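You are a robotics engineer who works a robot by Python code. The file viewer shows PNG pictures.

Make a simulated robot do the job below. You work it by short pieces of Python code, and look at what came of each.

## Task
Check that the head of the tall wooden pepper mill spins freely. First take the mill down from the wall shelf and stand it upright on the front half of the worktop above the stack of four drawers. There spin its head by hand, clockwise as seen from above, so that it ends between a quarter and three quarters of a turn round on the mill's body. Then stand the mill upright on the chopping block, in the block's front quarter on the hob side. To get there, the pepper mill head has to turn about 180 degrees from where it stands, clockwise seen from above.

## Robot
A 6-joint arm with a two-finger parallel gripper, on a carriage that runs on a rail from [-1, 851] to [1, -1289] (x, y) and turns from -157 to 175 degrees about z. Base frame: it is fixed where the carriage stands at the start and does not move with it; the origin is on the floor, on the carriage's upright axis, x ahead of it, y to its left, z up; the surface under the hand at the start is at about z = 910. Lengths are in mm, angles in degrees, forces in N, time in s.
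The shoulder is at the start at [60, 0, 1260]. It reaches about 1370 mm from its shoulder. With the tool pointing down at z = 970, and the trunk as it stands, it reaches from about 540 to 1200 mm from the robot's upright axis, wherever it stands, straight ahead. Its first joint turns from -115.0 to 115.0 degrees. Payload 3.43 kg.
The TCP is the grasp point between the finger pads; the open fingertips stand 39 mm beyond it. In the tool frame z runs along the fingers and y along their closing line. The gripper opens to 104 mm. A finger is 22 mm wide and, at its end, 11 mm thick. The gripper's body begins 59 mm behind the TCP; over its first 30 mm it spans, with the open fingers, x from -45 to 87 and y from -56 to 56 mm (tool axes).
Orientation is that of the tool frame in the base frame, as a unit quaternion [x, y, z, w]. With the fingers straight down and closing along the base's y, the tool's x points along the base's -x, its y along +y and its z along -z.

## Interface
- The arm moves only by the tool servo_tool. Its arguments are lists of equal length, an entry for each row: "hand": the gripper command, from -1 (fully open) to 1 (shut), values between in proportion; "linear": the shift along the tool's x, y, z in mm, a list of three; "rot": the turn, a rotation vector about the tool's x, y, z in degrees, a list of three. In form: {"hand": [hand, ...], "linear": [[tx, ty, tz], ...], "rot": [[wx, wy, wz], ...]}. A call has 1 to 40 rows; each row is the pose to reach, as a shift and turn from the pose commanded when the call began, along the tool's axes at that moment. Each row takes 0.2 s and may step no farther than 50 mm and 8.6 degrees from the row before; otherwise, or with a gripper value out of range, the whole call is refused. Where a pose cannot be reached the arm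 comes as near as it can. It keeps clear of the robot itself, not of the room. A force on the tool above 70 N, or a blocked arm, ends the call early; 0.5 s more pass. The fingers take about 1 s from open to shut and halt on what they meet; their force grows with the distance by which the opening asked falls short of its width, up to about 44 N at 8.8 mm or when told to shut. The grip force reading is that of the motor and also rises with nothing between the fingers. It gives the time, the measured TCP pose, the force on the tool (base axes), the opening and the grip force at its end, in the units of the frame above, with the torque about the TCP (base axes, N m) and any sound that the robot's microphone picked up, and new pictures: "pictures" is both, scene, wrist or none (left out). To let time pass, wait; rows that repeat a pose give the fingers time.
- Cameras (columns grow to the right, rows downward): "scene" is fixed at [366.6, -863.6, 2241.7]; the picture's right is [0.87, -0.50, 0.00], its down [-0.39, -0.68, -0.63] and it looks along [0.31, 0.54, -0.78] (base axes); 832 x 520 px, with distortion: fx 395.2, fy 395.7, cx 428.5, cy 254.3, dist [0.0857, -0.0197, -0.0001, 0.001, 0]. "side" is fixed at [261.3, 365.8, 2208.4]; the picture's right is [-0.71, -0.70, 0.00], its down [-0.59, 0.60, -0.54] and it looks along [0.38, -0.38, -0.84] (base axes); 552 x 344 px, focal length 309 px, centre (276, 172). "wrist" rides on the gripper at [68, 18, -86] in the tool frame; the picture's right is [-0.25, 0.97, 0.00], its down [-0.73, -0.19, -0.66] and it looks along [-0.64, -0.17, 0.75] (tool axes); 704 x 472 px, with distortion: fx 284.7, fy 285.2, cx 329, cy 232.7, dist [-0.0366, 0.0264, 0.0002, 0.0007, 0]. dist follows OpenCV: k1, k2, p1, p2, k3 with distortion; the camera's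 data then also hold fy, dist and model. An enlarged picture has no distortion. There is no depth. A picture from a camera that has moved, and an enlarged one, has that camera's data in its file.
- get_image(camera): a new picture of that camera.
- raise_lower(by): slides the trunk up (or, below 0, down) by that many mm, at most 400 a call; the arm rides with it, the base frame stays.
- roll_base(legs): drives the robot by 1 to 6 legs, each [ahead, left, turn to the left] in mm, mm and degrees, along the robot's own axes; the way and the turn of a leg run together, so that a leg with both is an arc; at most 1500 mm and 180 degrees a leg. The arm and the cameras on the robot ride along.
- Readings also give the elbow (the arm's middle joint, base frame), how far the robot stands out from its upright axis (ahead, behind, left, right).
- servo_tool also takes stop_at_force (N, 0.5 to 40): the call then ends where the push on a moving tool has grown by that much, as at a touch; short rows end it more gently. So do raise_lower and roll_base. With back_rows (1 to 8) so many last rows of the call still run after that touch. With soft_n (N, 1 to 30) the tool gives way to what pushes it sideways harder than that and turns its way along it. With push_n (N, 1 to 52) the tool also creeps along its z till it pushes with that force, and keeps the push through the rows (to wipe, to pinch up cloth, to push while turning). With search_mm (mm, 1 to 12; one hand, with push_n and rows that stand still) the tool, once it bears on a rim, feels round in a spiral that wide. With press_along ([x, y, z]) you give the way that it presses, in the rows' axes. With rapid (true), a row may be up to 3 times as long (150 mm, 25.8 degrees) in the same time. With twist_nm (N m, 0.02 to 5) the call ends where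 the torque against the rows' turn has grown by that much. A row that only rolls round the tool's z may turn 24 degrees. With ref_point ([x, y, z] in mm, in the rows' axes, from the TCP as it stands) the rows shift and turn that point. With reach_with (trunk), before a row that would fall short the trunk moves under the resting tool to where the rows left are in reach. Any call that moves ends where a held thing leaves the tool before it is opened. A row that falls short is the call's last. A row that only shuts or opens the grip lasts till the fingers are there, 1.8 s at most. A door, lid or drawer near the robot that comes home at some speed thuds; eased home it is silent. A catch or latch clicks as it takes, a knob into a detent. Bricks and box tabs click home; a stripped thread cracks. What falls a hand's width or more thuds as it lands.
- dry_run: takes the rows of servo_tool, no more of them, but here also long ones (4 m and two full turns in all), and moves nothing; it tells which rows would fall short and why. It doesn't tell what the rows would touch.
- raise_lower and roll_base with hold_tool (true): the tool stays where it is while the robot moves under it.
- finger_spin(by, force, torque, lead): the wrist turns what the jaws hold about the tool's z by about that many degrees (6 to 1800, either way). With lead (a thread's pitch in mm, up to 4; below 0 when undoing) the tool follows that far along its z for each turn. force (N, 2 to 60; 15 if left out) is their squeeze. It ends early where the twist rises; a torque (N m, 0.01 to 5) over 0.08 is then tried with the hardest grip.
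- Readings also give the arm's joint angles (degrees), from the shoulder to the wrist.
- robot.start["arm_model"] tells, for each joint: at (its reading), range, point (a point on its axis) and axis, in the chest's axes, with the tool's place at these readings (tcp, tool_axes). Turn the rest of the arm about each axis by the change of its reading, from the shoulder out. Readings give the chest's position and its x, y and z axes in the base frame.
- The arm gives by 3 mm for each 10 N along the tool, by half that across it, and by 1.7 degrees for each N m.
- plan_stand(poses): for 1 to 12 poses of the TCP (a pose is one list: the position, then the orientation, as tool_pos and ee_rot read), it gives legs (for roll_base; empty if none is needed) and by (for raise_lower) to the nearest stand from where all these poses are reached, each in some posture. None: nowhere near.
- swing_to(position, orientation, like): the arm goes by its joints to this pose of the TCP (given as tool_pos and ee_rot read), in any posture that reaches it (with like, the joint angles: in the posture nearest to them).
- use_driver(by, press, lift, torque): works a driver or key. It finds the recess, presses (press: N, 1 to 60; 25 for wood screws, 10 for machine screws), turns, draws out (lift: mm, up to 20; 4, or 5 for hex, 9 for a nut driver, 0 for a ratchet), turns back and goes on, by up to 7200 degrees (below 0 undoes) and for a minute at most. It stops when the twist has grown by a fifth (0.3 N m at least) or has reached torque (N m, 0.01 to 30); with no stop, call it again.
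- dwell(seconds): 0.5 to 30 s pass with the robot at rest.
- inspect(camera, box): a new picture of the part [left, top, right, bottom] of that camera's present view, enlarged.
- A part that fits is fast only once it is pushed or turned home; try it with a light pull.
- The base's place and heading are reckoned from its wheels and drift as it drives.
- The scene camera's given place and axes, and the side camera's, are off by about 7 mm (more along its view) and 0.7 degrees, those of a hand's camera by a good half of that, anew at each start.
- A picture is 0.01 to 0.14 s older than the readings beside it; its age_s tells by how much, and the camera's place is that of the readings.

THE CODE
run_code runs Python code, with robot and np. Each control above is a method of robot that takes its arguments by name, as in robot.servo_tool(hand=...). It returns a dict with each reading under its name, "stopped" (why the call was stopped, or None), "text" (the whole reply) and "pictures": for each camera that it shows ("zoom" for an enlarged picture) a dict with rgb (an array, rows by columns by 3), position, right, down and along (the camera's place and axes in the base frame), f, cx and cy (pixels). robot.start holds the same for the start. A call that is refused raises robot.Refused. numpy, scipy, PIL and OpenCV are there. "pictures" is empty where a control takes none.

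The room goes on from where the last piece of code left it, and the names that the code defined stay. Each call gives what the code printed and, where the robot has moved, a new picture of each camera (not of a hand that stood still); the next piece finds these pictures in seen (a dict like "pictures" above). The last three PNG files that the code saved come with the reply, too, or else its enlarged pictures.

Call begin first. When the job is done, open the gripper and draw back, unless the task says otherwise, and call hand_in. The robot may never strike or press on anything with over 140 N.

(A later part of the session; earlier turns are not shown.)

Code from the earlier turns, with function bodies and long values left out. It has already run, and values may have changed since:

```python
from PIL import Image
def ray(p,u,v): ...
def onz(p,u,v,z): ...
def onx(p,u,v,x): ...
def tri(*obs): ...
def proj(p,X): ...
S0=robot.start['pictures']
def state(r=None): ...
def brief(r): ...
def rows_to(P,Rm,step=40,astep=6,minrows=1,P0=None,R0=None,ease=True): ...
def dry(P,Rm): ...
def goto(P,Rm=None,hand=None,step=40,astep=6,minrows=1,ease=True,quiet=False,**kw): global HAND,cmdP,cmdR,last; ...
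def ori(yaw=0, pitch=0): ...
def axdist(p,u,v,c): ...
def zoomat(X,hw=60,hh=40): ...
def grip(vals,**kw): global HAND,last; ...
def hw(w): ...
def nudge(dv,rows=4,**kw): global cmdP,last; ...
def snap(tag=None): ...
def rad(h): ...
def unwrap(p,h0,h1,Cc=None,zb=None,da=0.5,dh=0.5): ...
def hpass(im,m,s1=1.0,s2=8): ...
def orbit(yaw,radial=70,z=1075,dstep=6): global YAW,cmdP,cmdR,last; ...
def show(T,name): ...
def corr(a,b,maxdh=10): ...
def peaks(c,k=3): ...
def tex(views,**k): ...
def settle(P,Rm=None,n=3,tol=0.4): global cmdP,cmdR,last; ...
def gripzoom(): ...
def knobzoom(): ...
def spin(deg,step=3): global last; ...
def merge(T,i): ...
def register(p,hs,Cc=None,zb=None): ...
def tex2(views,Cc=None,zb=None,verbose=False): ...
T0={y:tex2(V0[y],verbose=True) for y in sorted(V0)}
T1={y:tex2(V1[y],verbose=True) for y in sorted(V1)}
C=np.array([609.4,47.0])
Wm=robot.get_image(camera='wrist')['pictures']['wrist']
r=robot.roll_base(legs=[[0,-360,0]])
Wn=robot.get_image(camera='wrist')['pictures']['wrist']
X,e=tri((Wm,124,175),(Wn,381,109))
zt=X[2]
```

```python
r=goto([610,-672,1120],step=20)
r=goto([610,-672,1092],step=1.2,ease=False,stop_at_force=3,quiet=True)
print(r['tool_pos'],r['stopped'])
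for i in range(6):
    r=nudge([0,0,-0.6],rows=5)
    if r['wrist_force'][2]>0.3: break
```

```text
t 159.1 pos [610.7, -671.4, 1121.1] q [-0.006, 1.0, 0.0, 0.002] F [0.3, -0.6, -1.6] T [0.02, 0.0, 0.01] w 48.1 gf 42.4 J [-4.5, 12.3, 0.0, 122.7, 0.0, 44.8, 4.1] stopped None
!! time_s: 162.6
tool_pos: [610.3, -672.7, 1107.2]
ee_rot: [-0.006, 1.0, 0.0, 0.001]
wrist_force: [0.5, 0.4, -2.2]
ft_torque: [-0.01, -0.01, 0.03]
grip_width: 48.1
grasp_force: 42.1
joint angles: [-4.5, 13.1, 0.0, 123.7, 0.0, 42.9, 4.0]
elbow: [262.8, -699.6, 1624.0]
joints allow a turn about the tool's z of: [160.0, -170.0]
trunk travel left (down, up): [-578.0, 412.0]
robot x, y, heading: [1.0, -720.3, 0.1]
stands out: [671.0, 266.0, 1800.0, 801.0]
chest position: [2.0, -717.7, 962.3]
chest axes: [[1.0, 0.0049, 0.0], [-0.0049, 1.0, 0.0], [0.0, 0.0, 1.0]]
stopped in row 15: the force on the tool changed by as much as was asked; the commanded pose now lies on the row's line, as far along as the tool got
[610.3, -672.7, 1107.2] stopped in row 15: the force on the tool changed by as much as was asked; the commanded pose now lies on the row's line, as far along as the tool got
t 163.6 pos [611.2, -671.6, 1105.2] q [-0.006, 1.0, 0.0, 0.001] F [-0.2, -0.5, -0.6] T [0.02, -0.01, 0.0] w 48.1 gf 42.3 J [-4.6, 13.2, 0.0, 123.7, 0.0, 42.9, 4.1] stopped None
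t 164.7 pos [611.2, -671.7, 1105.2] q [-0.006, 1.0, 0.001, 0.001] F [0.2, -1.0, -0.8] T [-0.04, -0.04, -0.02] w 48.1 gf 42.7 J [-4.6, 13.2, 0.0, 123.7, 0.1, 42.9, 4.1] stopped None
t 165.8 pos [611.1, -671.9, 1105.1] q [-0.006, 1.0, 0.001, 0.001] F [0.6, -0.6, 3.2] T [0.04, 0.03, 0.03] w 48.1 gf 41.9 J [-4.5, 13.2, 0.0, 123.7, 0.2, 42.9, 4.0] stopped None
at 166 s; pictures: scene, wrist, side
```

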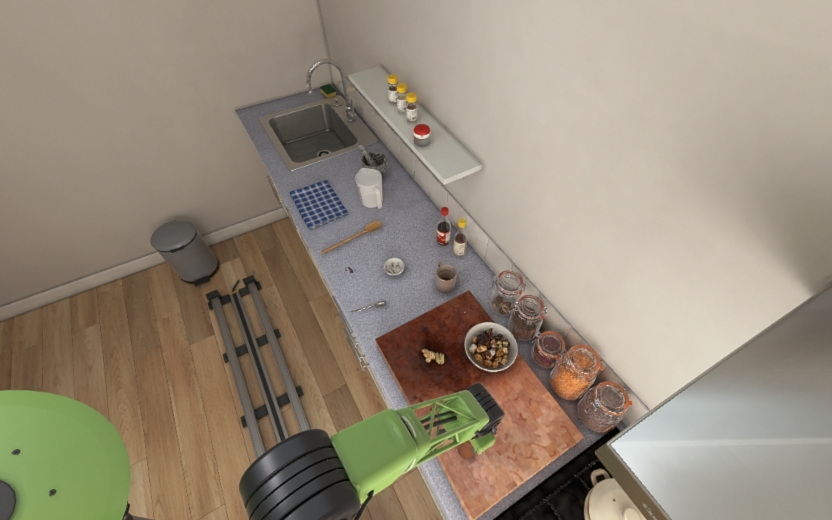

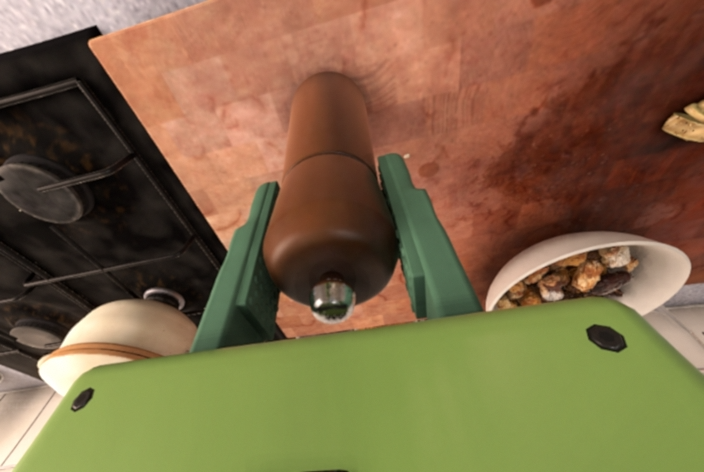

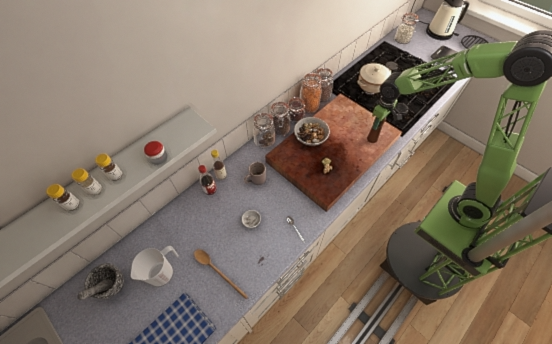

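```python
grip([hw(x) for x in (42,46,50,56,70,90,104,104)])
C=np.array([610.5,-671.8]); ZB=969.
r=goto([C[0],C[1],1134],ori(0),step=15,quiet=True)
r=goto([C[0]-70,C[1],1134],ori(0),step=20); YAW=0.
V2={0:snap()}
for y in (30,60,90,-30,-60):
    orbit(y,z=1134); V2[y]=snap()
orbit(0,z=1134)
T2={y:tex2(V2[y],verbose=True) for y in sorted(V2)}
for n,T in (('vs before spin',T0),('vs after spin',T1)):
    print(n,'body',peaks(corr(merge(T,0),merge(T2,0),2)),'head',peaks(corr(merge(T,1),merge(T2,1),2)))
```

```text
t 169.4 pos [611.1, -671.8, 1105.5] q [-0.006, 1.0, 0.001, 0.001] F [0.4, 0.5, 0.2] T [0.01, -0.05, 0.0] w 103.6 gf 0.1 J [-4.5, 13.2, 0.0, 123.7, 0.2, 42.9, 3.9] stopped None
t 172.0 pos [540.3, -671.5, 1131.7] q [-0.002, 1.0, 0.001, 0.002] F [-0.8, 0.0, 0.8] T [0.03, -0.03, 0.01] w 103.6 gf 0.0 J [-5.3, 6.6, 0.0, 129.1, 0.2, 44.1, 5.2] stopped None
t 173.5 pos [549.0, -704.3, 1132.9] q [-0.257, 0.966, 0.001, 0.0] F [0.5, -0.7, -0.5] T [-0.02, -0.02, -0.02] w 103.6 gf 0.1 J [-1.2, 7.2, 0.0, 128.2, 0.2, 44.6, -28.5] stopped None
t 174.8 pos [574.8, -731.3, 1131.7] q [-0.501, 0.866, 0.002, 0.001] F [0.5, -0.3, 0.4] T [0.01, 0.02, 0.0] w 103.6 gf 0.1 J [1.9, 9.0, 0.0, 125.6, 0.3, 45.4, -61.9] stopped None
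t 176.3 pos [612.2, -740.5, 1132.5] q [0.708, -0.706, 0.001, -0.001] F [0.5, -0.4, 0.2] T [0.0, 0.04, -0.02] w 103.6 gf 0.0 J [2.7, 11.6, 0.0, 121.8, 0.2, 46.4, -92.7] stopped None
t 180.7 pos [550.5, -636.5, 1131.4] q [0.26, 0.966, -0.001, 0.002] F [-0.4, -0.5, -0.1] T [0.0, 0.05, -0.02] w 103.6 gf 0.2 J [-9.4, 7.7, 0.0, 127.6, -0.3, 44.4, 39.9] stopped None
t 182.2 pos [576.2, -610.2, 1132.8] q [0.5, 0.866, 0.002, 0.0] F [-0.3, -0.4, 0.1] T [0.01, -0.02, -0.05] w 103.6 gf 0.0 J [-11.5, 9.8, 0.0, 124.4, 0.2, 45.6, 71.6] stopped None
t 184.6 pos [540.3, -671.0, 1131.6] q [0.001, 1.0, 0.003, 0.0] F [-1.0, 0.0, -0.8] T [0.0, -0.03, 0.02] w 103.6 gf 0.2 J [-5.0, 6.7, 0.0, 128.9, 0.6, 44.3, 5.0] stopped None
[-0.3 -0.1] [-0.7 -0.3] 971.2 970.2
[-0.8 -0.3] [-1.  -0.4] 971.0 970.4
[-0.6 -0.3] [-0.8 -0.5] 970.6 969.0
[-1.8 -1.3] [-2.5 -1.9] 971.2 969.6
[-2.4 -1.7] [-3.  -1.9] 972.2 971.4
[-2.6 -1.7] [-2.6 -1.9] 971.6 970.4
vs before spin body [(-2.0, 0.39), (-22.0, 0.05), (87.0, 0.05)] head [(-180.0, 0.29), (-13.0, 0.08), (47.5, 0.08)]
vs after spin body [(0.0, 0.34), (153.0, 0.05), (-42.5, 0.04)] head [(0.0, 0.4), (-52.0, 0.1), (-76.5, 0.09)]
at 185 s; pictures: scene, wrist, side, 219_zoom.png, 222_zoom.png, 223_zoom.png
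```

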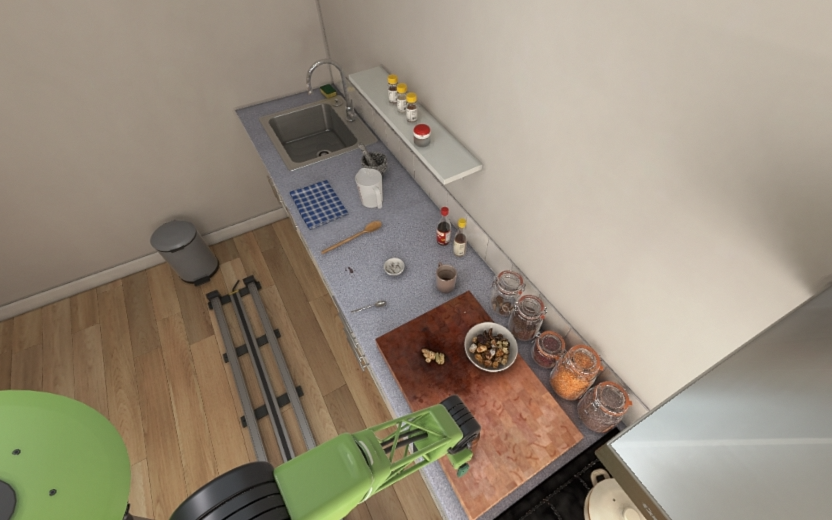

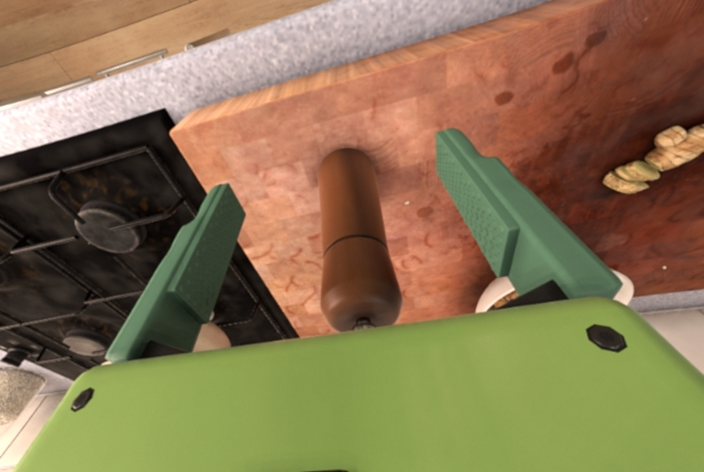

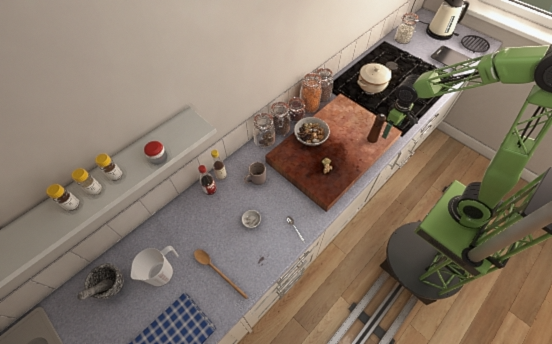

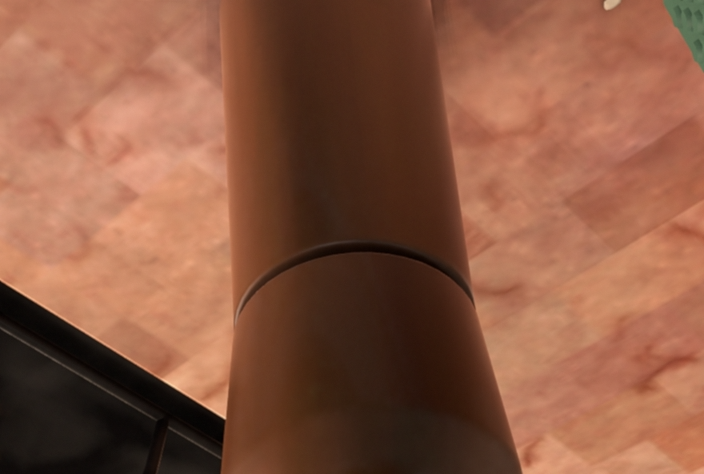

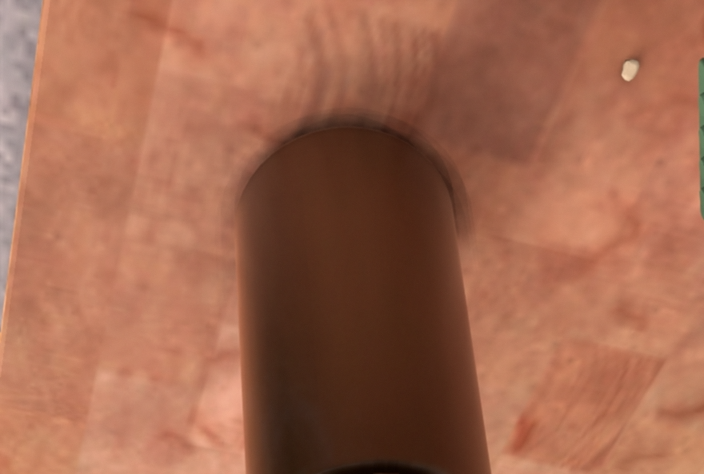

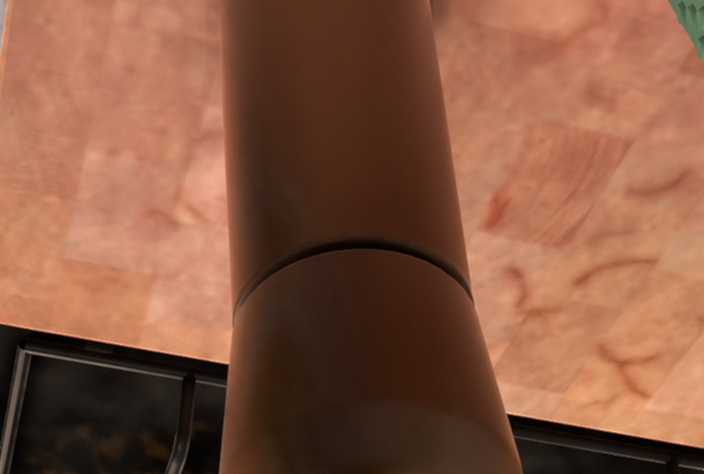

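```python
r=goto([545,-672,1340],ori(0),step=30)
r=robot.roll_base(legs=[[0,350,0]]); last=r; brief(r)
cmdP,cmdR=state()
robot.inspect(camera='side',box=[270,90,500,330])
robot.inspect(camera='side',box=[250,70,430,220])
sc=robot.get_image(camera='scene')['pictures']['scene']
Image.fromarray(np.hstack([S0['scene']['rgb'][:,220:660],sc['rgb'][:,220:660]])).save('cmp.png')
zz=robot.inspect(camera='side',box=[340,90,470,220])['pictures']['zoom']
Image.fromarray(zz['rgb']).save('hobfront.png')
zz=robot.inspect(camera='scene',box=[370,280,600,520])['pictures']['zoom']
Image.fromarray(zz['rgb']).save('block.png')
```

```text
t 187.2 pos [543.9, -671.5, 1339.2] q [0.0, 1.0, 0.001, 0.0] F [0.0, 0.7, 0.9] T [0.0, -0.01, 0.0] w 103.6 gf 0.0 J [-5.2, -1.0, 0.0, 109.4, 0.1, 71.5, 5.4] stopped None
t 189.7 pos [543.9, -321.4, 1338.0] q [-0.002, 1.0, 0.001, 0.001] F [0.2, 0.1, -0.3] T [0.03, 0.01, -0.02] w 103.6 gf 0.0 J [-5.2, -1.0, 0.0, 109.4, 0.1, 71.5, 5.4] stopped None
at 190 s; pictures: scene, wrist, side, cmp.png, hobfront.png, block.png
```

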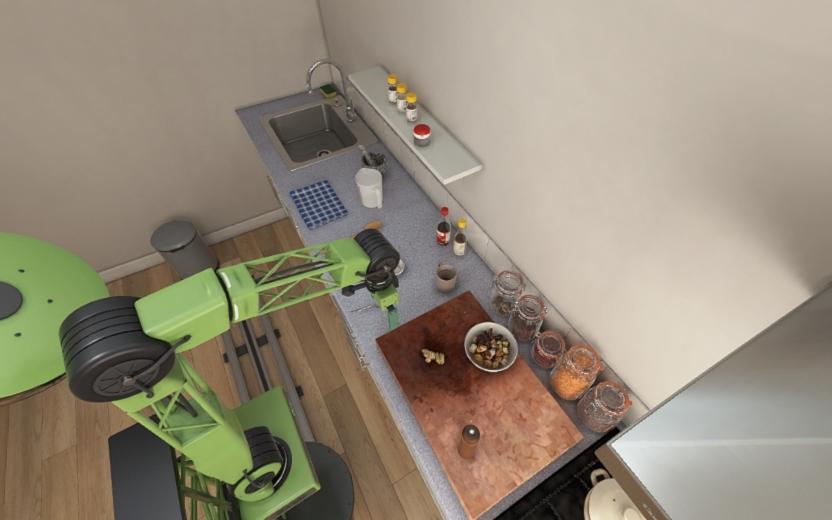

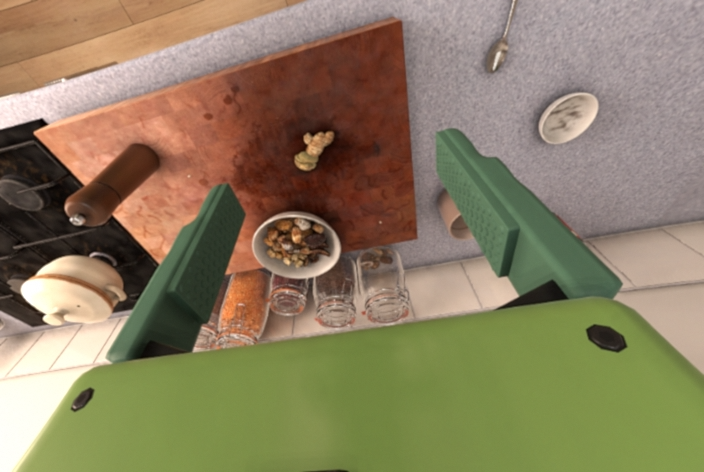

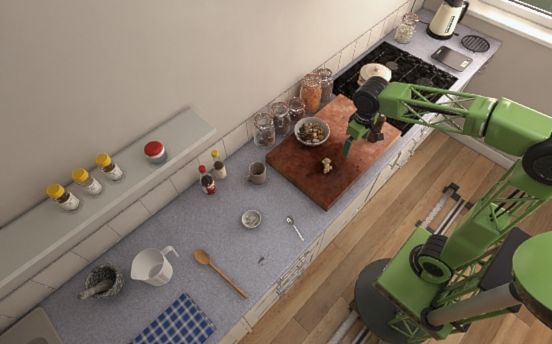

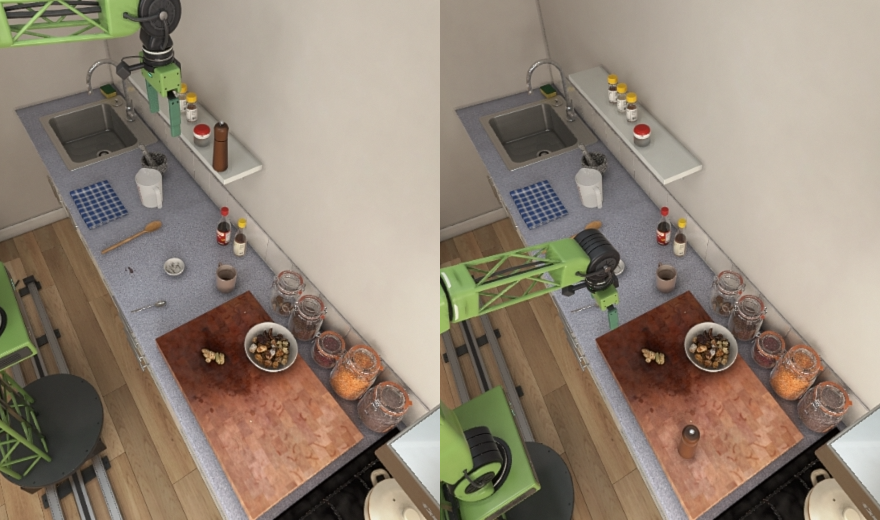

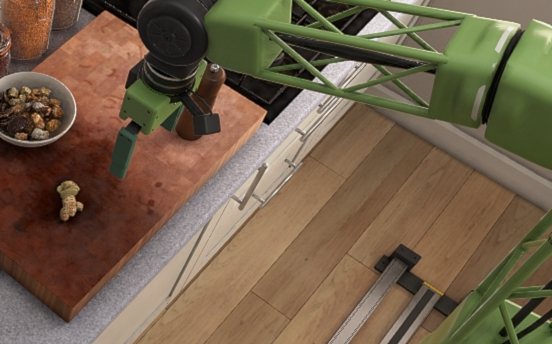

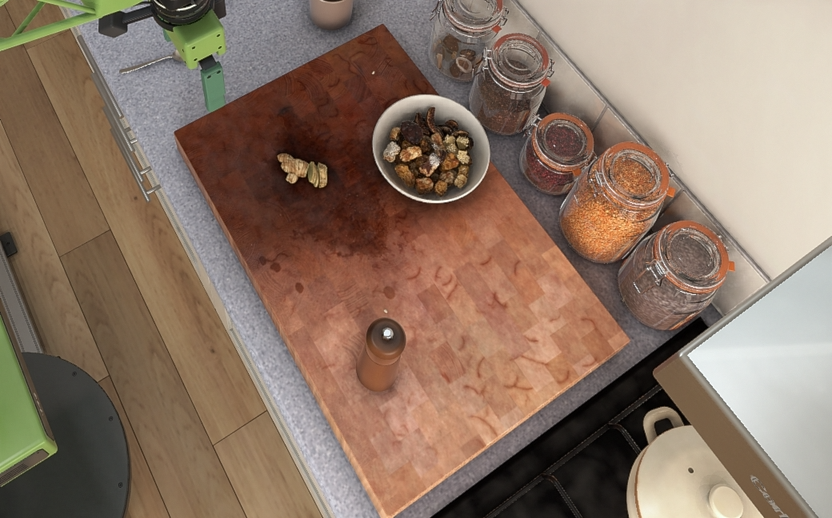

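Request:
hand_in()

```text
Handed in.
```

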